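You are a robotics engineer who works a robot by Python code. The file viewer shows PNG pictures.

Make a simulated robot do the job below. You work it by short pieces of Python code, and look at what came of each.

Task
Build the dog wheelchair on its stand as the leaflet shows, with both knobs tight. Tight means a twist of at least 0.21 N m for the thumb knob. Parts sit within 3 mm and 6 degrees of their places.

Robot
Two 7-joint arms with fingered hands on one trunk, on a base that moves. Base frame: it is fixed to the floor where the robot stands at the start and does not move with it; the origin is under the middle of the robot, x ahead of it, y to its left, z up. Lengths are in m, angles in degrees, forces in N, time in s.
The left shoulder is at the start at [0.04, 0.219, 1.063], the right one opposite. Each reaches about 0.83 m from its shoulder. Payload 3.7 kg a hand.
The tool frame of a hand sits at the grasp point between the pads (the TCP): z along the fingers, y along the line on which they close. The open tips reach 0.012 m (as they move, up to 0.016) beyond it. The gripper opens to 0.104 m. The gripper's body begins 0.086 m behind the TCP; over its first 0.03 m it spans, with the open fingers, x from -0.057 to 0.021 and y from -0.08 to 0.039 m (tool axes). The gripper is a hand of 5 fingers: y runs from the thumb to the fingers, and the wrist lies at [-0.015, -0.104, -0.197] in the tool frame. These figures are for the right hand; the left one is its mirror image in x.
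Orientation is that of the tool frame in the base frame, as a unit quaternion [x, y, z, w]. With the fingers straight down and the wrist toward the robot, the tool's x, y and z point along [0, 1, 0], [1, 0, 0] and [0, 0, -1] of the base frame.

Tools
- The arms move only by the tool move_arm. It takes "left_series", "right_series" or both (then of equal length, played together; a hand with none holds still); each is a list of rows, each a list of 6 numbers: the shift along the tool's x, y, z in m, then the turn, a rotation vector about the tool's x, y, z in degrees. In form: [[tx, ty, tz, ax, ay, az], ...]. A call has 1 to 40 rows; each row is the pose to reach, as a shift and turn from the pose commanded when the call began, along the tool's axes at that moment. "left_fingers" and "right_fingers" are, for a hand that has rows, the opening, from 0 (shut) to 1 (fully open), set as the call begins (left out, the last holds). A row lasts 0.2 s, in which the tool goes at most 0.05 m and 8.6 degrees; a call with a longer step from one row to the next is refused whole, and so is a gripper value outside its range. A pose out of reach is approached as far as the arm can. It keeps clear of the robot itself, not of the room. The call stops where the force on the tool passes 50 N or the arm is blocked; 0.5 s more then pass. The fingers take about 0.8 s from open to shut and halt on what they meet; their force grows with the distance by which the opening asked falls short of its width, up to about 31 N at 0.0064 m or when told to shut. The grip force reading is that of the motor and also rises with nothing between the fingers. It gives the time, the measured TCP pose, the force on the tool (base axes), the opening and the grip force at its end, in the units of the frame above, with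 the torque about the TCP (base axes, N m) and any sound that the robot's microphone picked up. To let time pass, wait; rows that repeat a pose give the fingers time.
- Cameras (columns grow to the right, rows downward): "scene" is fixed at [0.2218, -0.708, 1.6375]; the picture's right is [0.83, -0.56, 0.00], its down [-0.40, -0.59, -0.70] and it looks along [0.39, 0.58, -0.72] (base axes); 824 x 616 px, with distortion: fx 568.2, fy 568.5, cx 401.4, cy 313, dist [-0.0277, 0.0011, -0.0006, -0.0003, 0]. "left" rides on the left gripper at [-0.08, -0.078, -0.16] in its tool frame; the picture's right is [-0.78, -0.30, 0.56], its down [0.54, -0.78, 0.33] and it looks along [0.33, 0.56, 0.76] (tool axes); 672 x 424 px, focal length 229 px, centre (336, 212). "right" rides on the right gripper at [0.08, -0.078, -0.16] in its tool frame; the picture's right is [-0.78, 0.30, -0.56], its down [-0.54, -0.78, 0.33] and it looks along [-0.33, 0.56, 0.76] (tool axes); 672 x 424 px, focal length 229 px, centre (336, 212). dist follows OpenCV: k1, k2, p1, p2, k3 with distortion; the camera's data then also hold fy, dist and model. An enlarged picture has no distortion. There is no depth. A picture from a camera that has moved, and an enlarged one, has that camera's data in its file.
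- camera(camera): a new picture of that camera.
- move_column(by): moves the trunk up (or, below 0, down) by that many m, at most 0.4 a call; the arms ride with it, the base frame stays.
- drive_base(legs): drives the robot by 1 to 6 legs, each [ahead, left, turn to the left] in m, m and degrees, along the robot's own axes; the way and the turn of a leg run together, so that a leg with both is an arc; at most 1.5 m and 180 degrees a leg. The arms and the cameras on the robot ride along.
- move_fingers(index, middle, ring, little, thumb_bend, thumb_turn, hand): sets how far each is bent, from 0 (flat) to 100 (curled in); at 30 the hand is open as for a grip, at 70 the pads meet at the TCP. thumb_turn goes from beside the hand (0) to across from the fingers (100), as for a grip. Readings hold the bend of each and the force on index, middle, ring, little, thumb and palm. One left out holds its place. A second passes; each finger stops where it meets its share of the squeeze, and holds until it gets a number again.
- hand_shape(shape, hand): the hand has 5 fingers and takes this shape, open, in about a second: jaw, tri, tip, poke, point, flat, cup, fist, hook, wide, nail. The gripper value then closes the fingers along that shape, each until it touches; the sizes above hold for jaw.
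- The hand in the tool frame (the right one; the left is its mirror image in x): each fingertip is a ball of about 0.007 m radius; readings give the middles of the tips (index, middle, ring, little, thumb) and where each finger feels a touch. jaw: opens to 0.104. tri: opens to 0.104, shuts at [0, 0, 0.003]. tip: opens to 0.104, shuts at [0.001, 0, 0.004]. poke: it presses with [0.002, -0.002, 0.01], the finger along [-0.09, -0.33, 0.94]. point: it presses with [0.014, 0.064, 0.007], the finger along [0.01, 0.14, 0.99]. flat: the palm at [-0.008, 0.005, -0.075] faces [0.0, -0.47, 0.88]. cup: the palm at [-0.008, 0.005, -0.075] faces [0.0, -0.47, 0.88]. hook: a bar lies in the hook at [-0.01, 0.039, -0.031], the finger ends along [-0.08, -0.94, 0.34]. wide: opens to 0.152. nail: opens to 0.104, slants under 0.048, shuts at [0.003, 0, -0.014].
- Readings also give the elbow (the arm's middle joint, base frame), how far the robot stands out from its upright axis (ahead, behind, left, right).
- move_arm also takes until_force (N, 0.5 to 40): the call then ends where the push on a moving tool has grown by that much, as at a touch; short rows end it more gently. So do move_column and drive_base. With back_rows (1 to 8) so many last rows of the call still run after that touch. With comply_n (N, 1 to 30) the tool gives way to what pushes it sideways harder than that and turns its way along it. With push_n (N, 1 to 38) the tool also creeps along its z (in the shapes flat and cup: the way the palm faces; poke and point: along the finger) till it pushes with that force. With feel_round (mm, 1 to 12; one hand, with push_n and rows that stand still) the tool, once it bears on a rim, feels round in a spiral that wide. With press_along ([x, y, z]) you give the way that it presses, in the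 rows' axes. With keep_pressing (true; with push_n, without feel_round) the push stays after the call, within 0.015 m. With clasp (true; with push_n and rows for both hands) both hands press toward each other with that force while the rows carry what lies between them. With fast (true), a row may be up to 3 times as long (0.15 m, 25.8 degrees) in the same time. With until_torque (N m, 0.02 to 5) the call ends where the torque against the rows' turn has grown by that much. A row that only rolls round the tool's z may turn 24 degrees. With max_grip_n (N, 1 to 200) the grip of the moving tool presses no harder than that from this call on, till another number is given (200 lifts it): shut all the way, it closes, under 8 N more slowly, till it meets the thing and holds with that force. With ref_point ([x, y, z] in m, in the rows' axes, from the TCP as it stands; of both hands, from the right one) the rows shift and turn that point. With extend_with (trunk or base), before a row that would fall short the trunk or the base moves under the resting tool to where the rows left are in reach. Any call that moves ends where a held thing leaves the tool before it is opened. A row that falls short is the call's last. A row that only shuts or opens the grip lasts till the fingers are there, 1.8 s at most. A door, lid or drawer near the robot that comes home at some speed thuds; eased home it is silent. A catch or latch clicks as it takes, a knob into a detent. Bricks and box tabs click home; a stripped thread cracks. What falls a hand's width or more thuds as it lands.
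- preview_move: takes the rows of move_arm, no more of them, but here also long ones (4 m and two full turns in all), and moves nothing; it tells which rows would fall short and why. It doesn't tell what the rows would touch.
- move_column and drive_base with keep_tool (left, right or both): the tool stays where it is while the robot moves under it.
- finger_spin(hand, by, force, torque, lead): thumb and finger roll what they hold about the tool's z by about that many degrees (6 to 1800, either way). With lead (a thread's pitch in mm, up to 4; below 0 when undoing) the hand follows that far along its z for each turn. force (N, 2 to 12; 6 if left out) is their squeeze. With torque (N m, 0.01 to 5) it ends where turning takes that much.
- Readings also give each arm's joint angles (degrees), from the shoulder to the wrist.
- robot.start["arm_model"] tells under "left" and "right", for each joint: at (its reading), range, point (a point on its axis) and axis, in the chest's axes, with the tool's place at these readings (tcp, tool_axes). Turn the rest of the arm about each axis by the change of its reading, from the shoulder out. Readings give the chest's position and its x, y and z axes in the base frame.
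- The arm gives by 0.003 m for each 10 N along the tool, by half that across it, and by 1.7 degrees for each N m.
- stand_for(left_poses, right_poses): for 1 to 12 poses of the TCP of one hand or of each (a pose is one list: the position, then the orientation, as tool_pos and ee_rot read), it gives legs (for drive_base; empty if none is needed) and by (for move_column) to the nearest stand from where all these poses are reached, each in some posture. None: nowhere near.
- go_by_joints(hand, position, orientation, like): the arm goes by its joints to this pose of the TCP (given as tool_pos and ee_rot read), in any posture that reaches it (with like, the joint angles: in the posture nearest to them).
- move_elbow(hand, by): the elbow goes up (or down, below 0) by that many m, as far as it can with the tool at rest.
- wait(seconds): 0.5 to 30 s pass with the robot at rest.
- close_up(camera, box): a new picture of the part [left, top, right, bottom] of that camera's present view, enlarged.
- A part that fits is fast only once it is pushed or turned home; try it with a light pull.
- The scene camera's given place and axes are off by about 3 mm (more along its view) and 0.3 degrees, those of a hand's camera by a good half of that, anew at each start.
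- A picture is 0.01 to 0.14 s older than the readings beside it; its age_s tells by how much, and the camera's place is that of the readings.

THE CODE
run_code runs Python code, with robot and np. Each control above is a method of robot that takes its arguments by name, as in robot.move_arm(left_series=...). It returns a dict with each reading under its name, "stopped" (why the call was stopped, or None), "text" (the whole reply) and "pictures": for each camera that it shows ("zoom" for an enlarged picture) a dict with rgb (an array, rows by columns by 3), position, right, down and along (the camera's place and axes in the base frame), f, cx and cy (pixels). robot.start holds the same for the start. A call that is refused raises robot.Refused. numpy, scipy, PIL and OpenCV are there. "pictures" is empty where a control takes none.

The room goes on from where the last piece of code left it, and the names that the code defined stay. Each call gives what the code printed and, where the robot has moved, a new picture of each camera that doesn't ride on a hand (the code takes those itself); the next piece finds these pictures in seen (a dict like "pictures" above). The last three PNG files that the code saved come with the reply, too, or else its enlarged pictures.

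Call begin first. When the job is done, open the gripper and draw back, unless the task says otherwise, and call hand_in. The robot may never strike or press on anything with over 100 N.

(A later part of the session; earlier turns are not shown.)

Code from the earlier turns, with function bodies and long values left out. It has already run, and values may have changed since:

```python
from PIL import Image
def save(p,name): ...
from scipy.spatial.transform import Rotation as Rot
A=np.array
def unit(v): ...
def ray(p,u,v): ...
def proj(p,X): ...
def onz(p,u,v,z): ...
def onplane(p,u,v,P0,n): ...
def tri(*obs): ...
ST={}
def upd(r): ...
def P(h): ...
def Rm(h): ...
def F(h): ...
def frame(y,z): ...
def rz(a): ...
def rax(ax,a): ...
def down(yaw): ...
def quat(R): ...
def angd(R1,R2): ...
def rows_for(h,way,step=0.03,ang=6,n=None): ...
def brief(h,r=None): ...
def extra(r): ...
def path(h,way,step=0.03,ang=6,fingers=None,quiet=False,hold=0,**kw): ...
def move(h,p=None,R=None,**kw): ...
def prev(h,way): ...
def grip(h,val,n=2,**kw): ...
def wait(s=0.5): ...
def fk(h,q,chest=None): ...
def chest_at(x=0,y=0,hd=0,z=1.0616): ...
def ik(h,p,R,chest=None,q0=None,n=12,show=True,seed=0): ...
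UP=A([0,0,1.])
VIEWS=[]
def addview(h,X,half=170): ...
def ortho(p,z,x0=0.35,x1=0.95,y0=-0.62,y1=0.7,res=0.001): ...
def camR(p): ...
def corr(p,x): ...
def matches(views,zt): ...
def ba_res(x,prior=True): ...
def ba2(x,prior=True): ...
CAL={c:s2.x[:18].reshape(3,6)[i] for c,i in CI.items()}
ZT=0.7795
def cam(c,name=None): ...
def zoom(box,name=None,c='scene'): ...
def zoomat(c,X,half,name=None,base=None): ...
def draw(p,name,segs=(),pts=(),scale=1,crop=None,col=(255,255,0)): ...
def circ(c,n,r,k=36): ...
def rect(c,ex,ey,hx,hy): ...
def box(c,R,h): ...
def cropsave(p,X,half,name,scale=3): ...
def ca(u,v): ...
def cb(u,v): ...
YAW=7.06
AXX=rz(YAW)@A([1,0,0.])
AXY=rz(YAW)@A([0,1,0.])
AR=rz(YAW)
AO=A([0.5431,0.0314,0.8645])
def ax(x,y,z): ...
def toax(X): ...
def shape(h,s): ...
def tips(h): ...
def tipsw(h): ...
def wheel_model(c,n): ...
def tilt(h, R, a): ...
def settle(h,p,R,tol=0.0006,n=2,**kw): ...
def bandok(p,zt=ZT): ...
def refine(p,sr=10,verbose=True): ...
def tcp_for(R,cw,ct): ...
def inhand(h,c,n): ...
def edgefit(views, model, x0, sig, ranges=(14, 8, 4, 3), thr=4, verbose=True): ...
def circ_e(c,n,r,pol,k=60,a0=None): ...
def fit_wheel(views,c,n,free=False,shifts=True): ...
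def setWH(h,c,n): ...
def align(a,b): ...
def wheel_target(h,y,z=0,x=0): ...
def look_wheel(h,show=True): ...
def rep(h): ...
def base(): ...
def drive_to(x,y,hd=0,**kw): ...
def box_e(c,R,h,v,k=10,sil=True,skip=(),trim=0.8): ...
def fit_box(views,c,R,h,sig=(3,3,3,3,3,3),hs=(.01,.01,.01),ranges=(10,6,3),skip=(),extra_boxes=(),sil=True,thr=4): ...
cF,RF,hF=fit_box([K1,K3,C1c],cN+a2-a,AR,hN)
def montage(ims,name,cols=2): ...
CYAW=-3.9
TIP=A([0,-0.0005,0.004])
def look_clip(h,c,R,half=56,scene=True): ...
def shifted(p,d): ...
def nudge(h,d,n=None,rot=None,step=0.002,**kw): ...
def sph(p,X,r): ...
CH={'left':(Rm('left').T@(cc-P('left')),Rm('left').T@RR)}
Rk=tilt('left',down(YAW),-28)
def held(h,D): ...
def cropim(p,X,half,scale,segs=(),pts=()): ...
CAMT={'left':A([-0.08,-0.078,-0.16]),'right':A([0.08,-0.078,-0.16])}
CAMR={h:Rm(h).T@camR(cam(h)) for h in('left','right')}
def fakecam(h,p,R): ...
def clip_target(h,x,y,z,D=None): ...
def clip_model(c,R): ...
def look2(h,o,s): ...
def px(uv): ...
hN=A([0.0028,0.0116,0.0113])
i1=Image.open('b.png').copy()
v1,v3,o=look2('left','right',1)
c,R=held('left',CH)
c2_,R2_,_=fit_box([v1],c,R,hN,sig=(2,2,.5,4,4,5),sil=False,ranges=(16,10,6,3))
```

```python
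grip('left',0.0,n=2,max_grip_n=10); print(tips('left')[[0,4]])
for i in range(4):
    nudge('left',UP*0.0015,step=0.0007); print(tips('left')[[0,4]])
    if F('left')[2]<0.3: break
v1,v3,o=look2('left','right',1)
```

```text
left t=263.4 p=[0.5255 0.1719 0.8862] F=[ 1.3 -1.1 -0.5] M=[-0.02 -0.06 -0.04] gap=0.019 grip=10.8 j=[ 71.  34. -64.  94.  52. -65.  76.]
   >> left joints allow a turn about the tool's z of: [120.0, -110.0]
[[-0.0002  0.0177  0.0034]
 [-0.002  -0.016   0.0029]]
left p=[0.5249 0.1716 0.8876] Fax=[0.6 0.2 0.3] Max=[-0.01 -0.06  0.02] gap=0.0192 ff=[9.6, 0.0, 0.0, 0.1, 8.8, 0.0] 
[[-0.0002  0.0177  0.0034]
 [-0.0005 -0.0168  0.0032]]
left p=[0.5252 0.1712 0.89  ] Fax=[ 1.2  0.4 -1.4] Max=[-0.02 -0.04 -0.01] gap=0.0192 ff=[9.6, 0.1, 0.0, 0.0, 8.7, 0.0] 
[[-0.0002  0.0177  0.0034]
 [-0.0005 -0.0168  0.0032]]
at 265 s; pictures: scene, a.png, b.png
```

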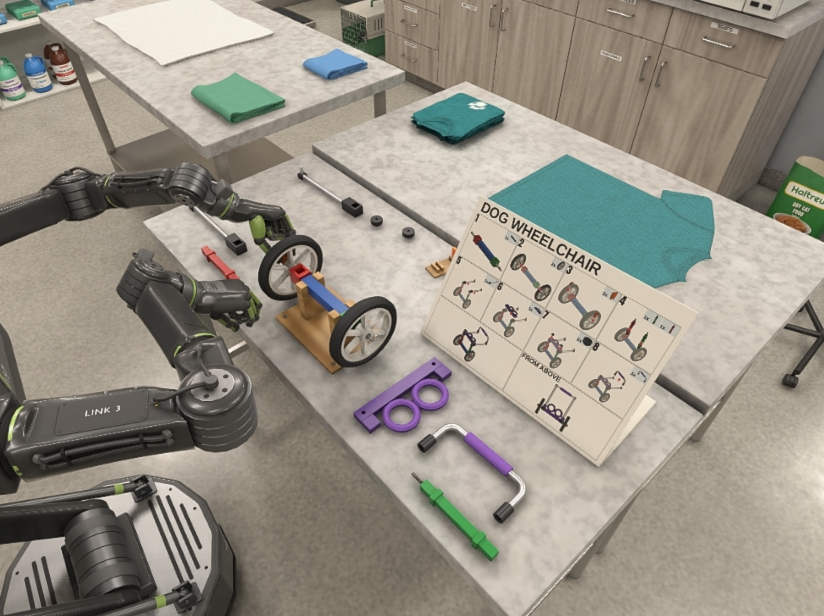

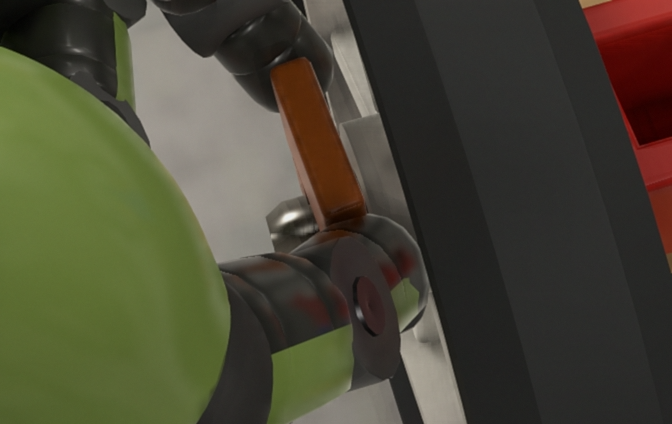

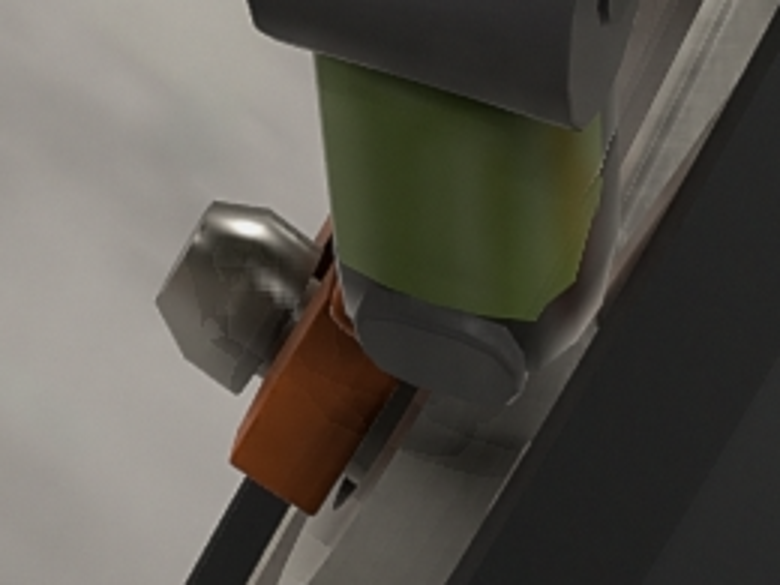

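```python
for uv in((231,461),(312,516)): print('prong',toax(onplane(v3,*px(uv),AO-AXX*0.009,AXX))*1000)
for i in range(7):
    nudge('left',-UP*0.0015,step=0.0007); print('    ',tips('left')[[0,4]].ravel())
    if F('left')[2]>7 or tips('left')[0,0]<-0.005: break
v1,v3,o=look2('left','right',1)
```

```text
prong [ -9.     141.3879  -6.3732]
prong [ -9.     135.7194  -6.1901]
left p=[0.5254 0.1709 0.8892] Fax=[ 0.9 -0.   0.4] Max=[-0.   -0.01  0.  ] gap=0.0196 ff=[9.1, 0.0, 0.0, 0.1, 9.0, 0.0] 
     [-0.0002  0.0177  0.0034 -0.0003 -0.0167  0.0028]
left p=[0.525  0.1723 0.8876] Fax=[-0.4  0.2 -0.6] Max=[-0.02  0.02  0.03] gap=0.0196 ff=[9.1, 0.0, 0.0, 0.1, 9.2, 0.1] 
     [-0.0002  0.0177  0.0034 -0.0003 -0.0167  0.0028]
left p=[0.5254 0.1732 0.8862] Fax=[ 0.1 -0.4  0.4] Max=[ 0.    0.   -0.02] gap=0.0196 ff=[9.2, 0.0, 0.0, 0.0, 9.1, 0.0] 
     [-0.0002  0.0177  0.0034 -0.0003 -0.0167  0.0028]
left p=[0.525  0.1717 0.8845] Fax=[ 1.1  0.2 -1.2] Max=[-0.03  0.02  0.01] gap=0.0204 ff=[9.8, 0.1, 0.0, 0.0, 9.5, 0.0] 
     [-0.0009  0.0161  0.0036 -0.0003 -0.0167  0.0028]
left p=[0.5255 0.1729 0.8843] Fax=[-0.3 -0.8  3.4] Max=[ 0.01 -0.01  0.  ] gap=0.021 ff=[10.1, 0.1, 0.0, 0.0, 10.1, 0.2] 
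   >> heard: snap
     [-0.0009  0.0161  0.0036 -0.0009 -0.0167  0.0025]
left p=[0.525  0.1715 0.8824] Fax=[ 0.2 -1.7  4. ] Max=[-0.03  0.01 -0.01] gap=0.0208 ff=[10.1, 0.0, 0.1, 0.0, 10.3, 0.0] 
     [-0.0009  0.0161  0.0036 -0.0009 -0.0167  0.0025]
left p=[0.525  0.1715 0.8821] Fax=[-1.   0.1  4.1] Max=[ 0.03 -0.01 -0.02] gap=0.0213 ff=[10.5, 0.1, 0.1, 0.0, 10.3, 0.1] 
     [-0.0009  0.0161  0.0036 -0.0009 -0.0167  0.0025]
at 270 s; pictures: scene, a.png, b.png
```

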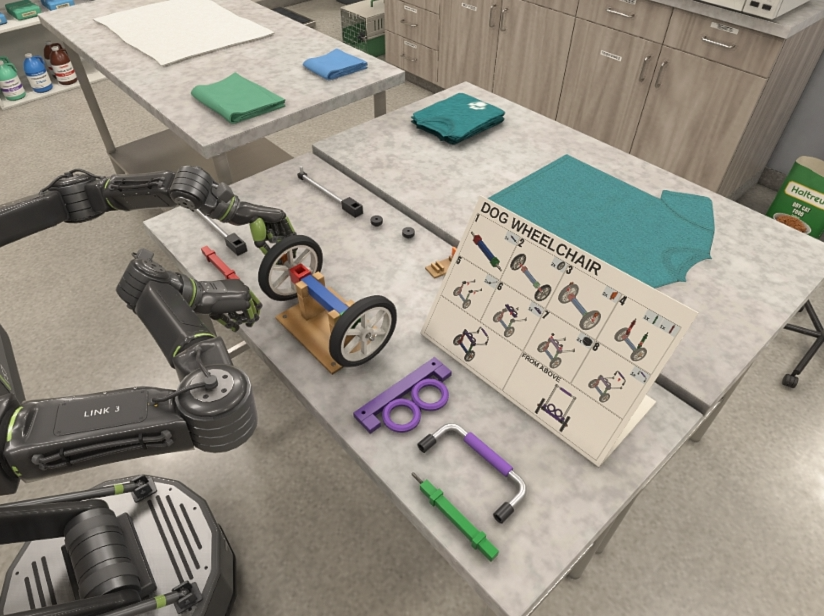

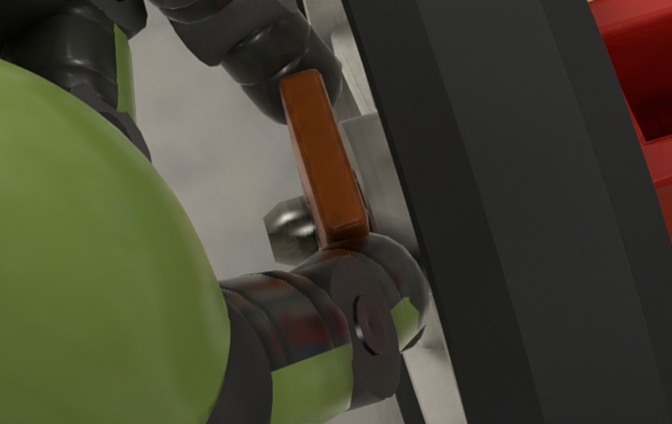

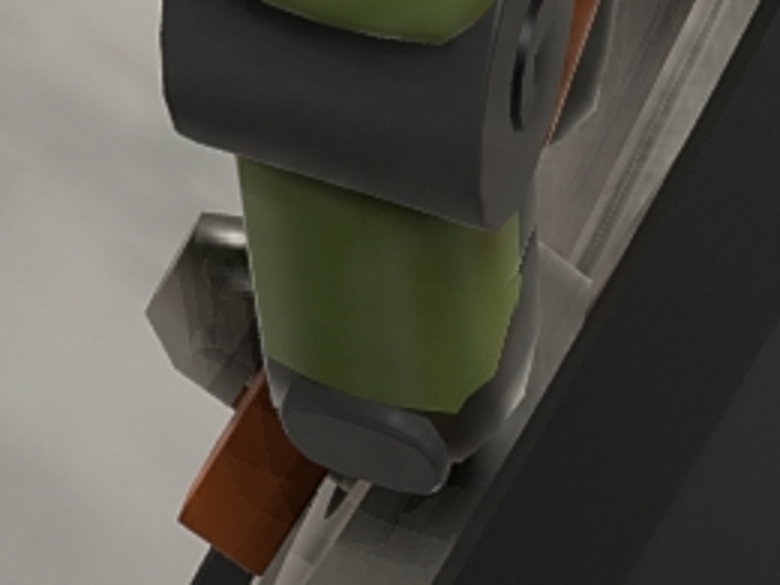

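```python
nudge('left',UP*0.003,step=0.001)
grip('left',0.36,n=2)
nudge('left',AXY*0.025+UP*0.012,step=0.003,until_force=2)
nudge('left',AXY*0.03+UP*0.02,step=0.01)
v1,v3,o=look2('left','right',1)
z=zoomat('scene',ax(0,0.02,0),69); draw(z,'c.png',[rect(ax(0,s*0.0846+0.002,0.0176),AXX,AXY,0.0094,0.0094) for s in(1,-1)],scale=1.3);
```

```text
left p=[0.5265 0.1714 0.883 ] Fax=[ 1.5 -1.1  3.4] Max=[-0.04 -0.02 -0.02] gap=0.0213 ff=[10.2, 0.1, 0.1, 0.1, 9.9, 0.1] 
left t=272.9 p=[0.5251 0.1706 0.8814] F=[-0.3 -0.2  0. ] M=[-0.03  0.02  0.  ] gap=0.0392 grip=0.1 j=[ 70.  34. -64.  94.  51. -64.  75.]
   >> left joints allow a turn about the tool's z of: [120.0, -110.0]
left p=[0.5235 0.1965 0.8954] Fax=[0.5 0.  0. ] Max=[-0.   -0.01  0.01] gap=0.0392 ff=[0.0, 0.0, 0.0, 0.0, 0.1, 0.0] 
left p=[0.5177 0.2267 0.9164] Fax=[-0.4 -0.5 -0.1] Max=[ 0.01 -0.02 -0.02] gap=0.0392 ff=[0.0, 0.0, 0.0, 0.1, 0.0, 0.0]
at 276 s; pictures: scene, a.png, b.png, c.png
```

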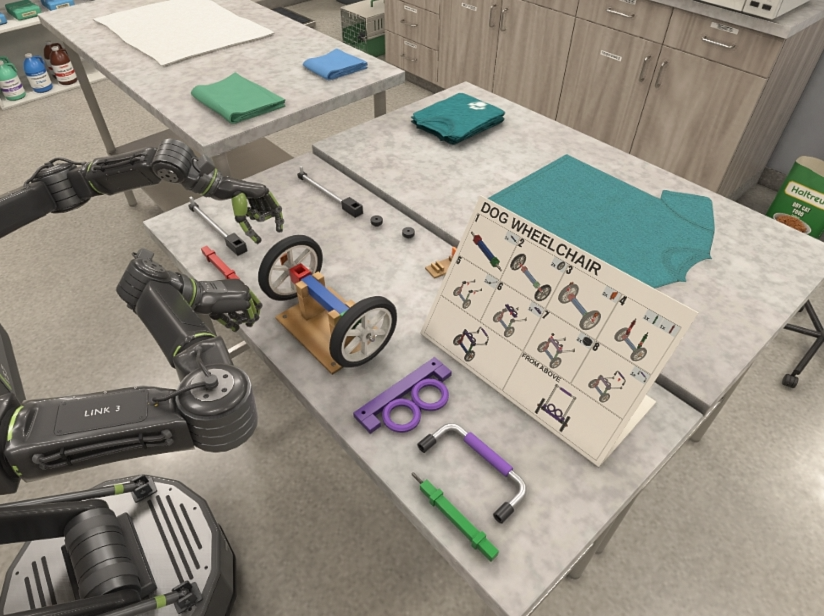

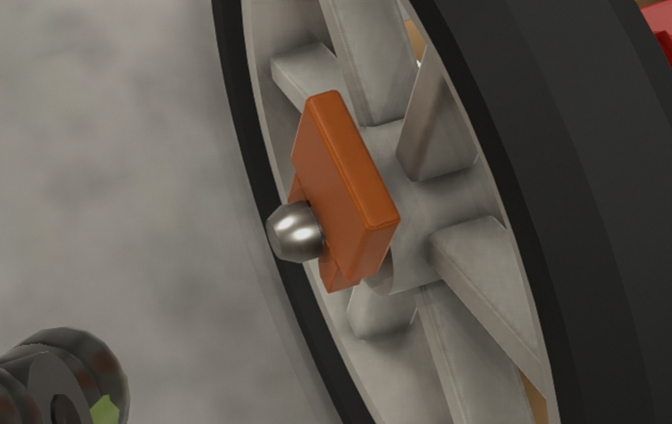

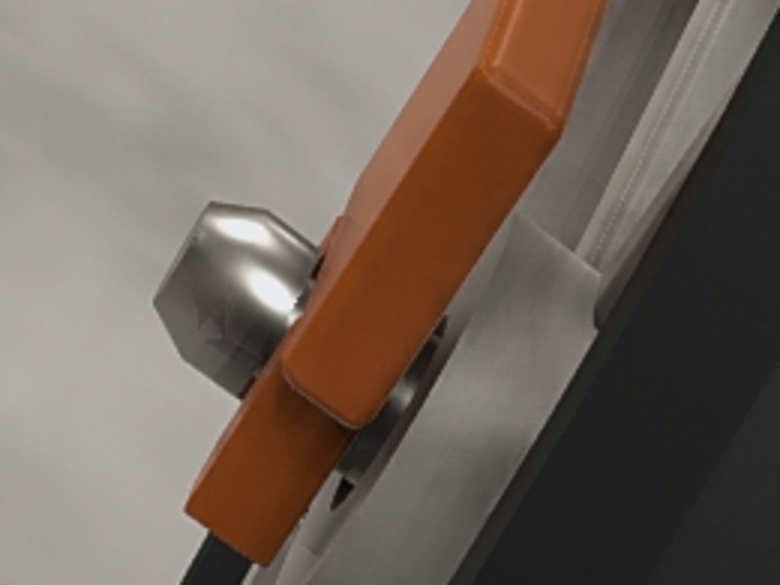

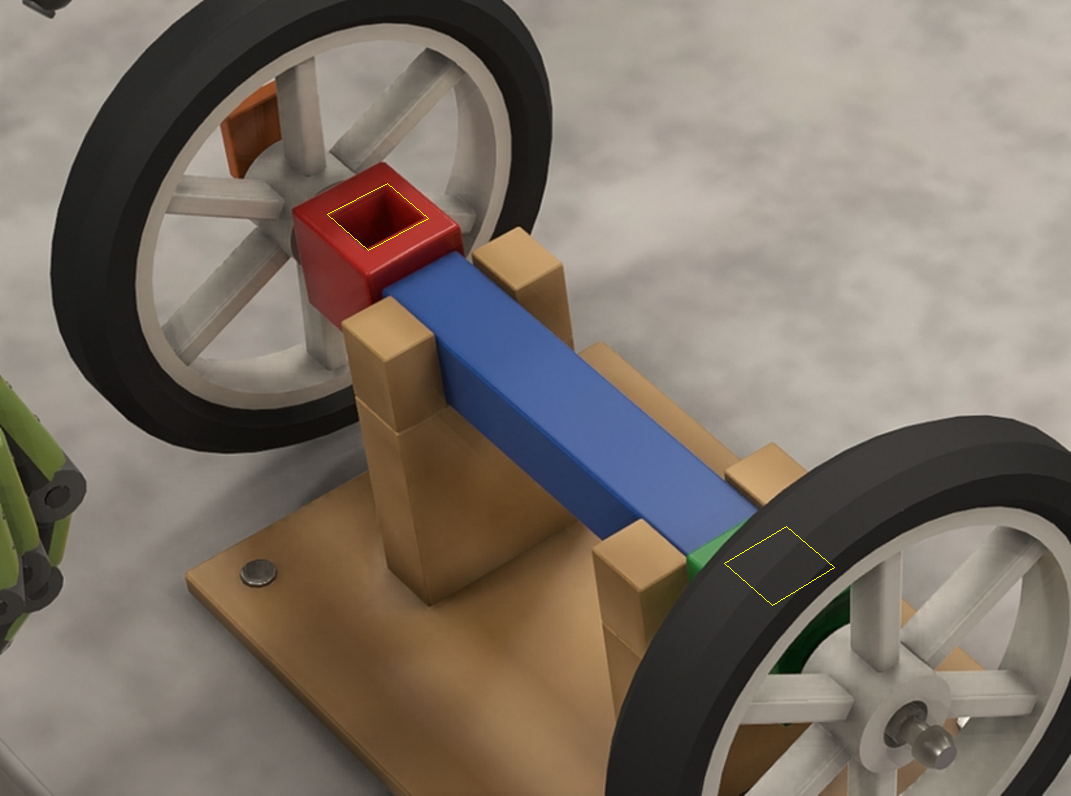

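```python
c2_,R2_,_=fit_box([v1,v3],ax(0,0.139,0.0145),rz(YAW+90),hN,sig=(2,2,2,4,4,5),ranges=(16,10,6,3)); print(toax(c2_)*1000,Rot.from_matrix(rz(YAW+90).T@R2_).as_euler('xyz',degrees=True))
move('left',ax(-0.02,0.26,0.17),None,step=0.02)
move('left',[0.34,0.50,1.05],down(10),step=0.025)
move('right',P('right')+A([-0.02,-0.06,0.18]),None,step=0.02)
shape('right','tip'); grip('right',0.38,n=1); print(tips('right'))
Rc=tilt('right',down(CYAW-90),-28); pc=cF+UP*0.003-Rc@TIP
for b in [(0.2,0.2,15),(0.2,0.15,25),(0.2,0.1,30)]:
    print(b); ik('right',pc,Rc,chest_at(*b,1.055),q0=[92,21,-110,76,-132,85,-21],n=1)
```

```text
edgefit n 80 med px 0.38 inl 0.88 x [-1.025  0.225 -0.76   0.283 -2.323  0.937  0.002  0.002  0.007]
[ -0.99   139.3489  13.7401] [-2.3397  0.0242  0.937 ]
left t=278.8 p=[0.4901 0.2852 1.0316] F=[-0.4 -0.3  0. ] M=[-0.02 -0.01  0.01] gap=0.0392 grip=0.0 j=[ 84.  48. -54.  96.  73. -78.  63.]
   >> left joints allow a turn about the tool's z of: [120.0, -110.0]
   err mm [-1.2 -1.8 -2.9] deg None
left t=281.6 p=[0.3424 0.5009 1.0517] F=[-0.1  1.  -1. ] M=[-0.01 -0.02 -0.03] gap=0.0392 grip=0.1 j=[ 92.  77. -52. 110.  79. -99.  37.]
   >> left joints allow a turn about the tool's z of: [100.0, -110.0]
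   err mm [2.4 0.9 1.7] deg 0.23
right t=284.0 p=[0.3628 0.0195 1.0337] F=[-0.2  0.2 -0.1] M=[0.   0.01 0.01] gap=0.0092 grip=0.0 j=[ 107.   34.  -76.  121. -111.  100.  -98.]
   >> right joints allow a turn about the tool's z of: [310.0, -60.0]
   err mm [-0.2  0.9  1.3] deg None
tip 0.0924 [[0.0003, 0.0578, 0.0022], [-0.0092, -0.0039, -0.045], [-0.0251, -0.0068, -0.0551], [-0.0363, -0.0083, -0.0621], [-0.0003, -0.058, 0.0019]]
right t=286.6 p=[0.3633 0.0198 1.0337] F=[0.3 0.6 0.1] M=[ 0.03 -0.02 -0.02] gap=0.0346 grip=0.1 j=[ 107.   34.  -76.  121. -111.  100.  -98.]
   >> right joints allow a turn about the tool's z of: [310.0, -60.0]
[[ 0.0013  0.0217  0.0034]
 [-0.0083 -0.0037 -0.0479]
 [-0.0251 -0.0067 -0.0558]
 [-0.037  -0.0078 -0.0626]
 [-0.0003 -0.0245  0.0042]]
(0.2, 0.2, 15)
  q [  97.   28. -118.   73. -115.   93.  -15.] margin 22 elbow [ 0.61 -0.06  1.08] wrist [0.78 0.16 0.98]
(0.2, 0.15, 25)
  q [ 100.   36. -120.   80. -112.   97.   -8.] margin 18 elbow [ 0.64 -0.08  1.09] wrist [0.78 0.16 0.98]
(0.2, 0.1, 30)
  q [ 100.   36. -121.   79. -109.   99.   -4.] margin 16 elbow [ 0.66 -0.09  1.09] wrist [0.78 0.16 0.98]
at 287 s; pictures: scene
```

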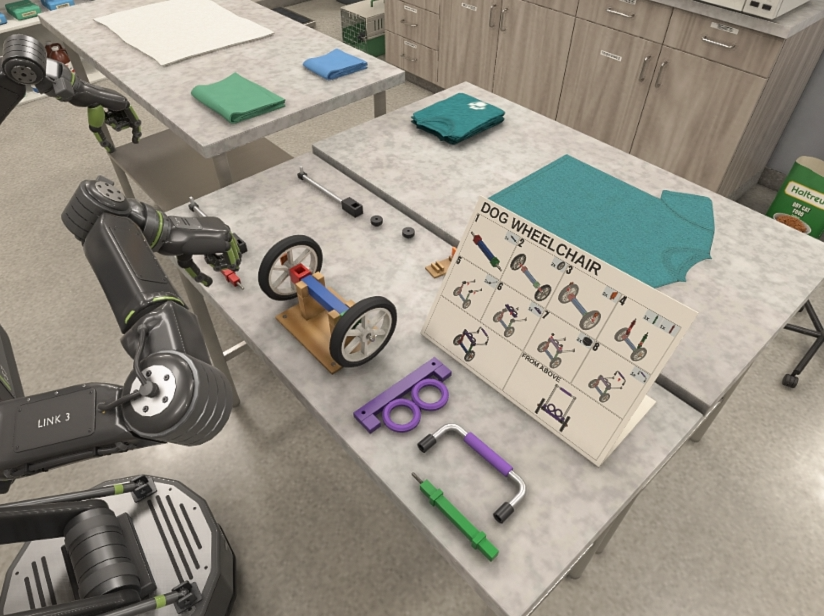

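```python
drive_to(0.19,0.22,10)
way=[(pc+A([-0.05,0.09,0.15]),Rc),(pc+UP*0.07,Rc)]
prev('right',way+[(pc,Rc)])
path('right',way[:1],step=0.015,ang=4); print(ST['right_elbow'])
path('right',way[1:],step=0.015,ang=4); print(ST['right_elbow'])
move('right',pc+UP*0.025,Rc,step=0.008); print(ST['right_elbow'])
def look_pick(h,c,R,half=56):
    pl=zoomat(h,(c+P(h))/2,half); tw=tipsw(h)[[0,4]]
    cc,RR,_=fit_box([pl],c,R,hN,sig=(2.5,2.5,0.15,.2,.2,.2),ranges=(20,12,6,3)); print('seen shift',((cc-c)*1000).round(2),'tips rel',((tw-cc)@R*1000).round(1).tolist())
    segs=[A([cc+UP*0.003+R[:,0]*dx-R[:,1]*0.035,cc+UP*0.003+R[:,0]*dx+R[:,1]*0.035]) for dx in(-0.003,0,0.003)]+[sph(pl,tw[0],0.007),sph(pl,tw[1],0.008)]
    draw(pl,'a.png',segs,pts=tw,scale=1.8); return cc,RR
cc,RR=look_pick('right',cF,rz(CYAW),70)
```

```text
base [0.1795 0.2329 9.8   ] None
every row is in reach
right fingertips at the last pose, as now bent (base frame): [[0.876, 0.019, 0.813], [0.846, 0.052, 0.853], [0.829, 0.056, 0.853], [0.815, 0.058, 0.854], [0.879, 0.074, 0.814]]
right t=294.9 p=[0.8258 0.1356 0.9669] F=[ 0.5  0.9 -0.2] M=[ 0.03  0.01 -0.02] gap=0.0394 grip=0.1 j=[ 112.   16. -113.   70. -104.  105.  -21.]
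   >> right joints allow a turn about the tool's z of: [200.0, -140.0]
[0.5564, 0.0078, 1.1692]
right t=297.0 p=[0.8753 0.0469 0.8859] F=[ 1.6 -0.1 -0.6] M=[-0.06 -0.03 -0.02] gap=0.0394 grip=0.1 j=[ 104.   24. -118.   66. -111.   92.  -26.]
   >> right joints allow a turn about the tool's z of: [60.0, -130.0]
[0.5617, -0.0353, 1.1219]
right t=298.6 p=[0.8775 0.0479 0.8424] F=[-0.3 -0.3 -0.3] M=[-0.01  0.01  0.01] gap=0.0394 grip=0.0 j=[  99.   23. -119.   64. -113.   89.  -23.]
   >> right joints allow a turn about the tool's z of: [60.0, -140.0]
   err mm [0.7 1.3 0.9] deg 0.2
[0.5673, -0.0296, 1.098]
edgefit n 39 med px 0.57 inl 0.62 x [-1.507 -2.961  0.009 -0.012  0.087 -0.119  0.002 -0.    -0.   ]
seen shift [-1.51 -2.96  0.01] tips rel [[2.7, -23.7, 29.2], [1.5, 31.1, 29.9]]
at 299 s; pictures: scene, a.png
```

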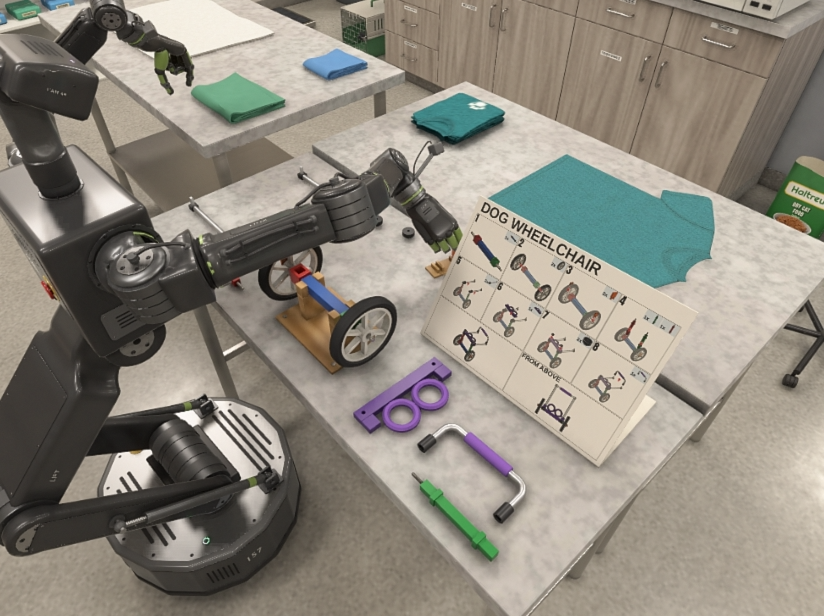

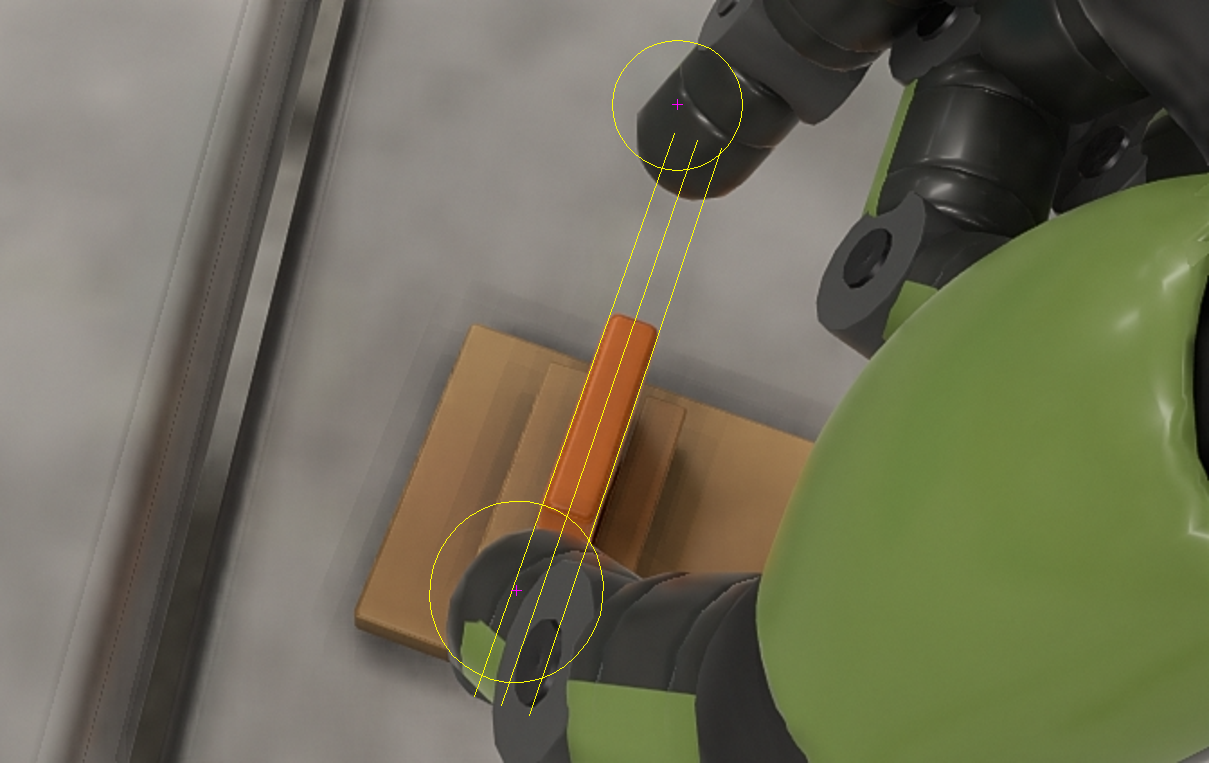

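```python
p=cam('right'); dx=refine(p); print('cam frame',dx)
z=zoomat('right',[0.76,0.13,ZT],150); dx=refine(z); print(dx)
p0=corr(robot.camera(camera='right')['pictures']['right'],np.zeros(6))
print(Rm('right').T@(p0['position']-P('right')), Rm('right').T@camR(p0))
save(p,'a.png')
```

```text
refine right 9 shift mm (base) [ 1.19 -1.28  0.89] rot [-0.09  0.01  0.05] res 0.23
cam frame [-0.7429 -1.8162  0.004   0.091   0.0035 -0.0445]
refine: too few 2
[0. 0. 0. 0. 0. 0.]
[ 0.0782 -0.0787 -0.1605] [[-0.7773 -0.5327 -0.3346]
 [ 0.2958 -0.779   0.5529]
 [-0.5552  0.3307  0.763 ]]
at 299 s; pictures: a.png
```

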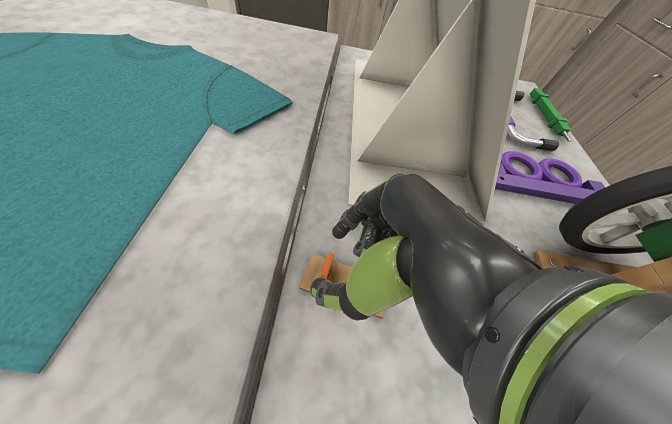

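```python
CAL['right']=CAL['right']+A([-1.7,-2.9,0,0,0,0])
cc,RR=look_pick('right',cF,rz(CYAW),70)
nudge('right',-UP*0.026,step=0.003,until_force=3)
grip('right',0.30,n=2)
cc,RR=look_pick('right',cF,rz(CYAW),56)
```

```text
edgefit n 41 med px 0.4 inl 0.83 x [ 1.096 -0.387  0.024  0.032  0.342 -0.129  0.007  0.     0.   ]
seen shift [ 1.1  -0.39  0.02] tips rel [[0.3, -26.5, 29.2], [-0.9, 28.3, 29.9]]
right p=[0.8785 0.0477 0.8164] Fax=[-0.4 -0.1 -0.4] Max=[ 0.01 -0.    0.  ] gap=0.0394 ff=[0.0, 0.0, 0.1, 0.0, 0.0, 0.0] 
right t=302.0 p=[0.8788 0.0474 0.8168] F=[ 0.2 -0.2 -0.6] M=[ 0.02 -0.01  0.02] gap=0.0297 grip=0.0 j=[  97.   22. -120.   63. -114.   86.  -22.]
   >> right joints allow a turn about the tool's z of: [60.0, -80.0]
edgefit n 33 med px 1.06 inl 0.42 x [ 1.759  2.528  0.004  0.02   0.356  0.295  0.002 -0.     0.   ]
seen shift [1.76 2.53 0.  ] tips rel [[0.0, -25.5, 3.5], [0.1, 20.9, 3.5]]
at 302 s; pictures: scene, a.png
```

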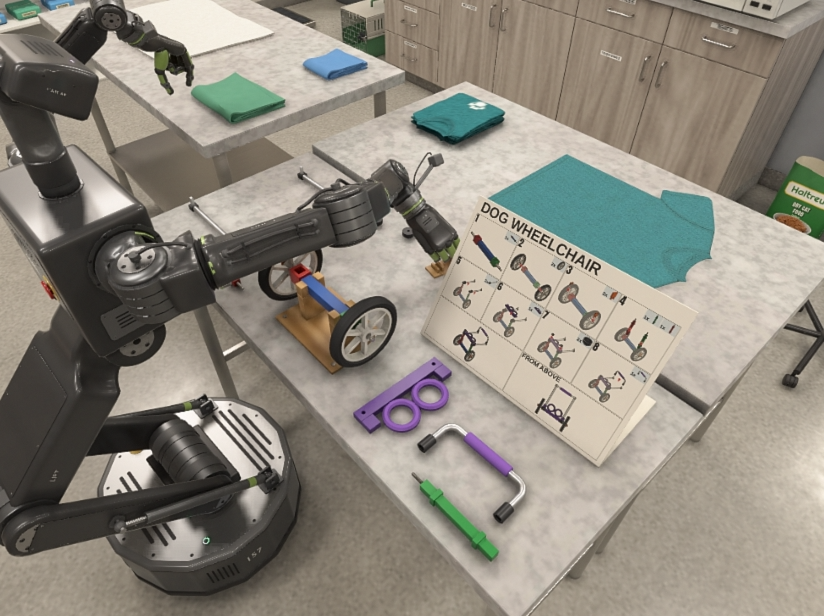

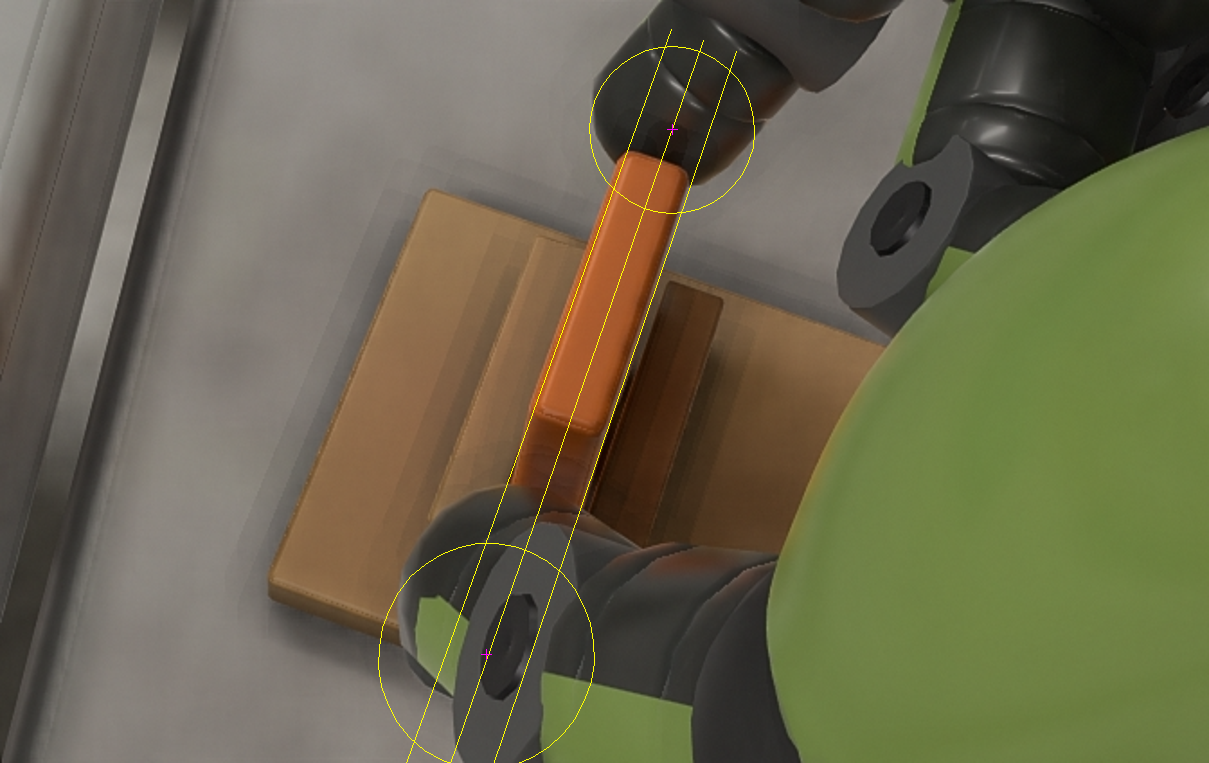

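```python
for i in range(3):
    p0=robot.camera(camera='right')['pictures']['right']; p1=robot.close_up(camera='right',box=[280,200,400,276])['pictures']['zoom']
    print(P('right'),Rm('right').T@(p0['position']-P('right')),p0['position'],p1['position'],p0['along'],p1['along'])
    wait(0.5)
for v in VIEWS[:28:2]: print(v['cam'],v['tR'].T@(v['position']-v['tp']),v['tR'].T@v['along'])
print(tips('right')[[0,4]])
```

```text
[0.8788 0.0474 0.8168] [ 0.0782 -0.0762 -0.1599] [0.8772 0.1234 0.9949] [0.8772 0.1234 0.9949] [ 0.0268 -0.5549 -0.8314] [ 0.0268 -0.5549 -0.8314]
[0.8788 0.0475 0.8168] [ 0.0781 -0.0761 -0.1598] [0.8772 0.1234 0.9948] [0.8772 0.1234 0.9948] [ 0.0268 -0.5549 -0.8314] [ 0.0268 -0.5549 -0.8314]
[0.879  0.0476 0.8169] [ 0.0781 -0.0761 -0.1598] [0.8774 0.1235 0.9949] [0.8774 0.1235 0.9949] [ 0.0267 -0.5549 -0.8314] [ 0.0267 -0.5549 -0.8314]
left [-0.0801 -0.0767 -0.1595] [0.3343 0.557  0.7603]
right [ 0.082  -0.0787 -0.1593] [-0.3365  0.5559  0.76  ]
left [-0.0784 -0.0775 -0.1607] [0.3343 0.5556 0.7613]
left [-0.0787 -0.0777 -0.1595] [0.3344 0.5559 0.761 ]
left [-0.0792 -0.0769 -0.1602] [0.3347 0.5551 0.7615]
left [-0.0804 -0.0778 -0.16  ] [0.3338 0.5557 0.7614]
left [-0.0797 -0.0777 -0.1602] [0.3355 0.5542 0.7618]
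left [-0.0807 -0.0762 -0.1597] [0.3337 0.5567 0.7607]
right [ 0.0815 -0.0801 -0.1585] [-0.3325  0.5557  0.762 ]
right [ 0.0833 -0.078  -0.1588] [-0.3348  0.5551  0.7615]
right [ 0.0827 -0.077  -0.1579] [-0.3341  0.5547  0.7622]
right [ 0.0812 -0.0788 -0.1592] [-0.333   0.5543  0.7628]
right [ 0.0817 -0.0787 -0.1594] [-0.3368  0.5531  0.762 ]
right [ 0.0794 -0.0797 -0.1588] [-0.3345  0.558   0.7595]
[[-0.0002  0.0233  0.0036]
 [-0.0003 -0.0242  0.0025]]
at 303 s; pictures: scene, 468_zoom.png, 471_zoom.png, 474_zoom.png
```

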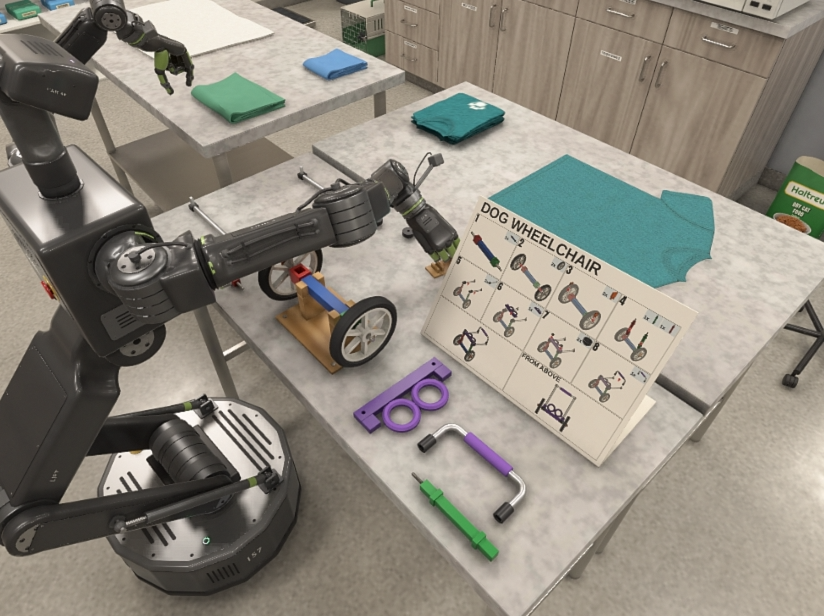

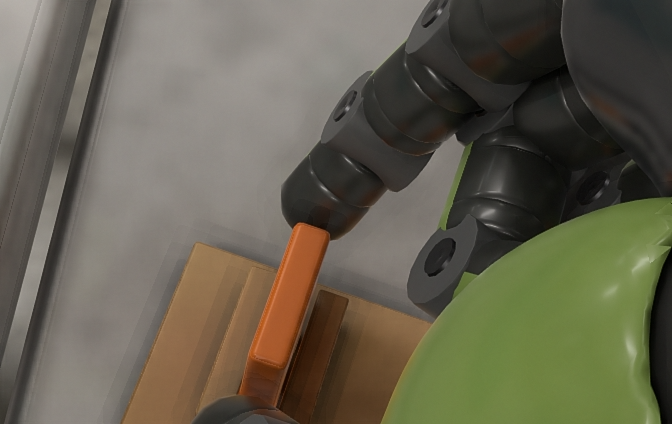

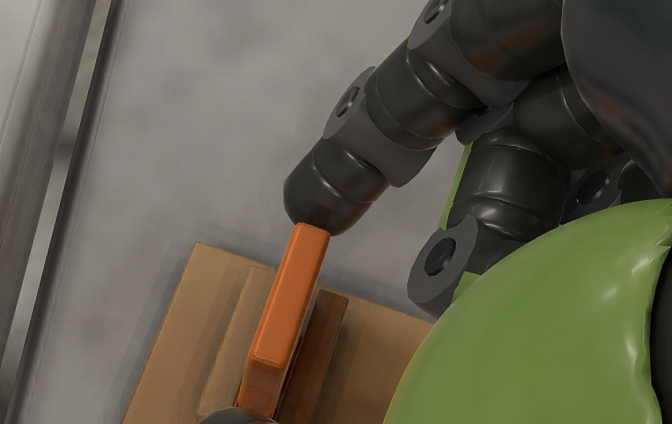

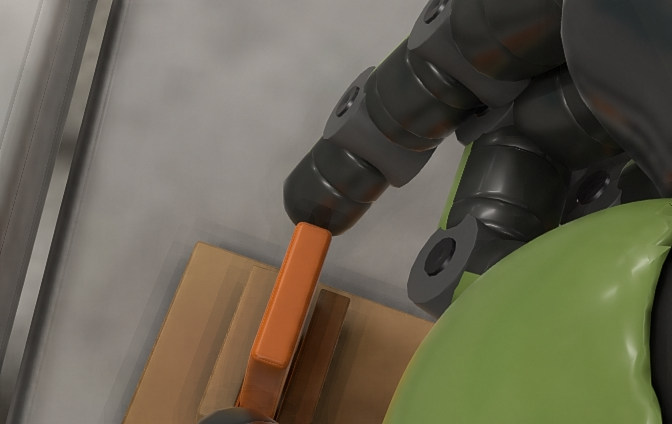

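```python
CAL['right']=CAL['right']-A([-1.1,-1.9,0,0,0,0])
for h in('left','right'):
    CAMR[h]=Rot.from_matrix([v['tR'].T@camR(v) for v in VIEWS[:28:2] if v['cam']==h]).mean().as_matrix()
SYN={}
def tie(p,h):
    if SYN.get(h)!=ST['t']:
        Rc_=Rot.from_matrix(camR(p)@CAMR[h].T); Rf=Rot.from_quat([Rc_.as_quat(),ST[h+'_ee_rot']]).mean()
        pf=(P(h)+A(p['position'])-Rf.as_matrix()@CAMT[h])/2
        if np.linalg.norm(pf-P(h))>0.004: print('stale reading?',h,pf,P(h))
        ST[h+'_tool_pos']=list(pf); ST[h+'_ee_rot']=list(Rf.as_quat()); SYN[h]=ST['t']
    q=dict(p); q['position']=P(h)+Rm(h)@CAMT[h]; q['right'],q['down'],q['along']=(Rm(h)@CAMR[h]).T; return q
def cam(c,name=None):
    p=robot.camera(camera=c)['pictures'][c]
    if c!='scene': p=tie(p,c)
    p=corr(p,CAL[c]); p['cam']=c
    if name: save(p,name)
    return p
def zoom(box,name=None,c='scene'):
    p=robot.close_up(camera=c,box=[float(b) for b in box])['pictures']['zoom']
    if c!='scene': p=tie(p,c)
    p=corr(p,CAL[c]); p['cam']=c
    if name: save(p,name)
    return p
cc,RR=look_pick('right',cF,rz(CYAW),56)
grip('right',0.0,n=4,max_grip_n=7); print(ST['right_finger forces'],ST['right_touch'],tips('right')[[0,4]])
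grip('right',0.0,n=3,max_grip_n=11); wait(0.5)
pl=zoomat('right',cF,56)
cc,RR,_=fit_box([pl],cF,rz(CYAW),hN,sig=(2,2,0.15,.5,.5,3),ranges=(16,10,6,3))
CH['right']=(Rm('right').T@(cc-P('right')),Rm('right').T@RR); draw(pl,'b.png',box(cc,RR,hN),scale=1.5)
nudge('right',UP*0.022,step=0.003,until_force=5)
pl=zoomat('right',cF+UP*0.02,56,'c.png')
```

```text
edgefit n 45 med px 0.73 inl 0.71 x [ 0.983  0.185  0.033  0.064  0.531  0.156  0.009 -0.     0.   ]
seen shift [0.98 0.19 0.03] tips rel [[-0.0, -23.7, 2.9], [-0.6, 23.8, 4.0]]
right t=305.4 p=[0.879  0.0476 0.8168] F=[-0.4  0.2 -0.4] M=[-0.01 -0.03 -0.06] gap=0.0216 grip=6.7 j=[  97.   22. -120.   63. -114.   86.  -22.]
   >> right joints allow a turn about the tool's z of: [60.0, -80.0]
[6.4, 0.0, 0.1, 0.0, 6.4, 0.0] [[-0.0003, 0.013, 0.0041], None, None, None, [0.0003, -0.0113, 0.0028]] [[ 0.0002  0.0176  0.004 ]
 [ 0.     -0.0171  0.0025]]
right t=306.1 p=[0.8789 0.0477 0.8169] F=[0.7 0.  0.6] M=[0.   0.01 0.04] gap=0.02 grip=10.9 j=[  97.   22. -120.   63. -114.   86.  -22.]
   >> right joints allow a turn about the tool's z of: [60.0, -80.0]
edgefit n 39 med px 0.35 inl 0.74 x [ 0.822 -2.967  0.023  0.015  1.143  2.622  0.005 -0.     0.   ]
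right p=[0.8788 0.049  0.8374] Fax=[ 0.1 -0.4 -0.1] Max=[ 0.03 -0.01  0.  ] gap=0.0186 ff=[10.0, 0.0, 0.0, 0.0, 10.0, 0.1]
at 309 s; pictures: scene, a.png, b.png, c.png
```

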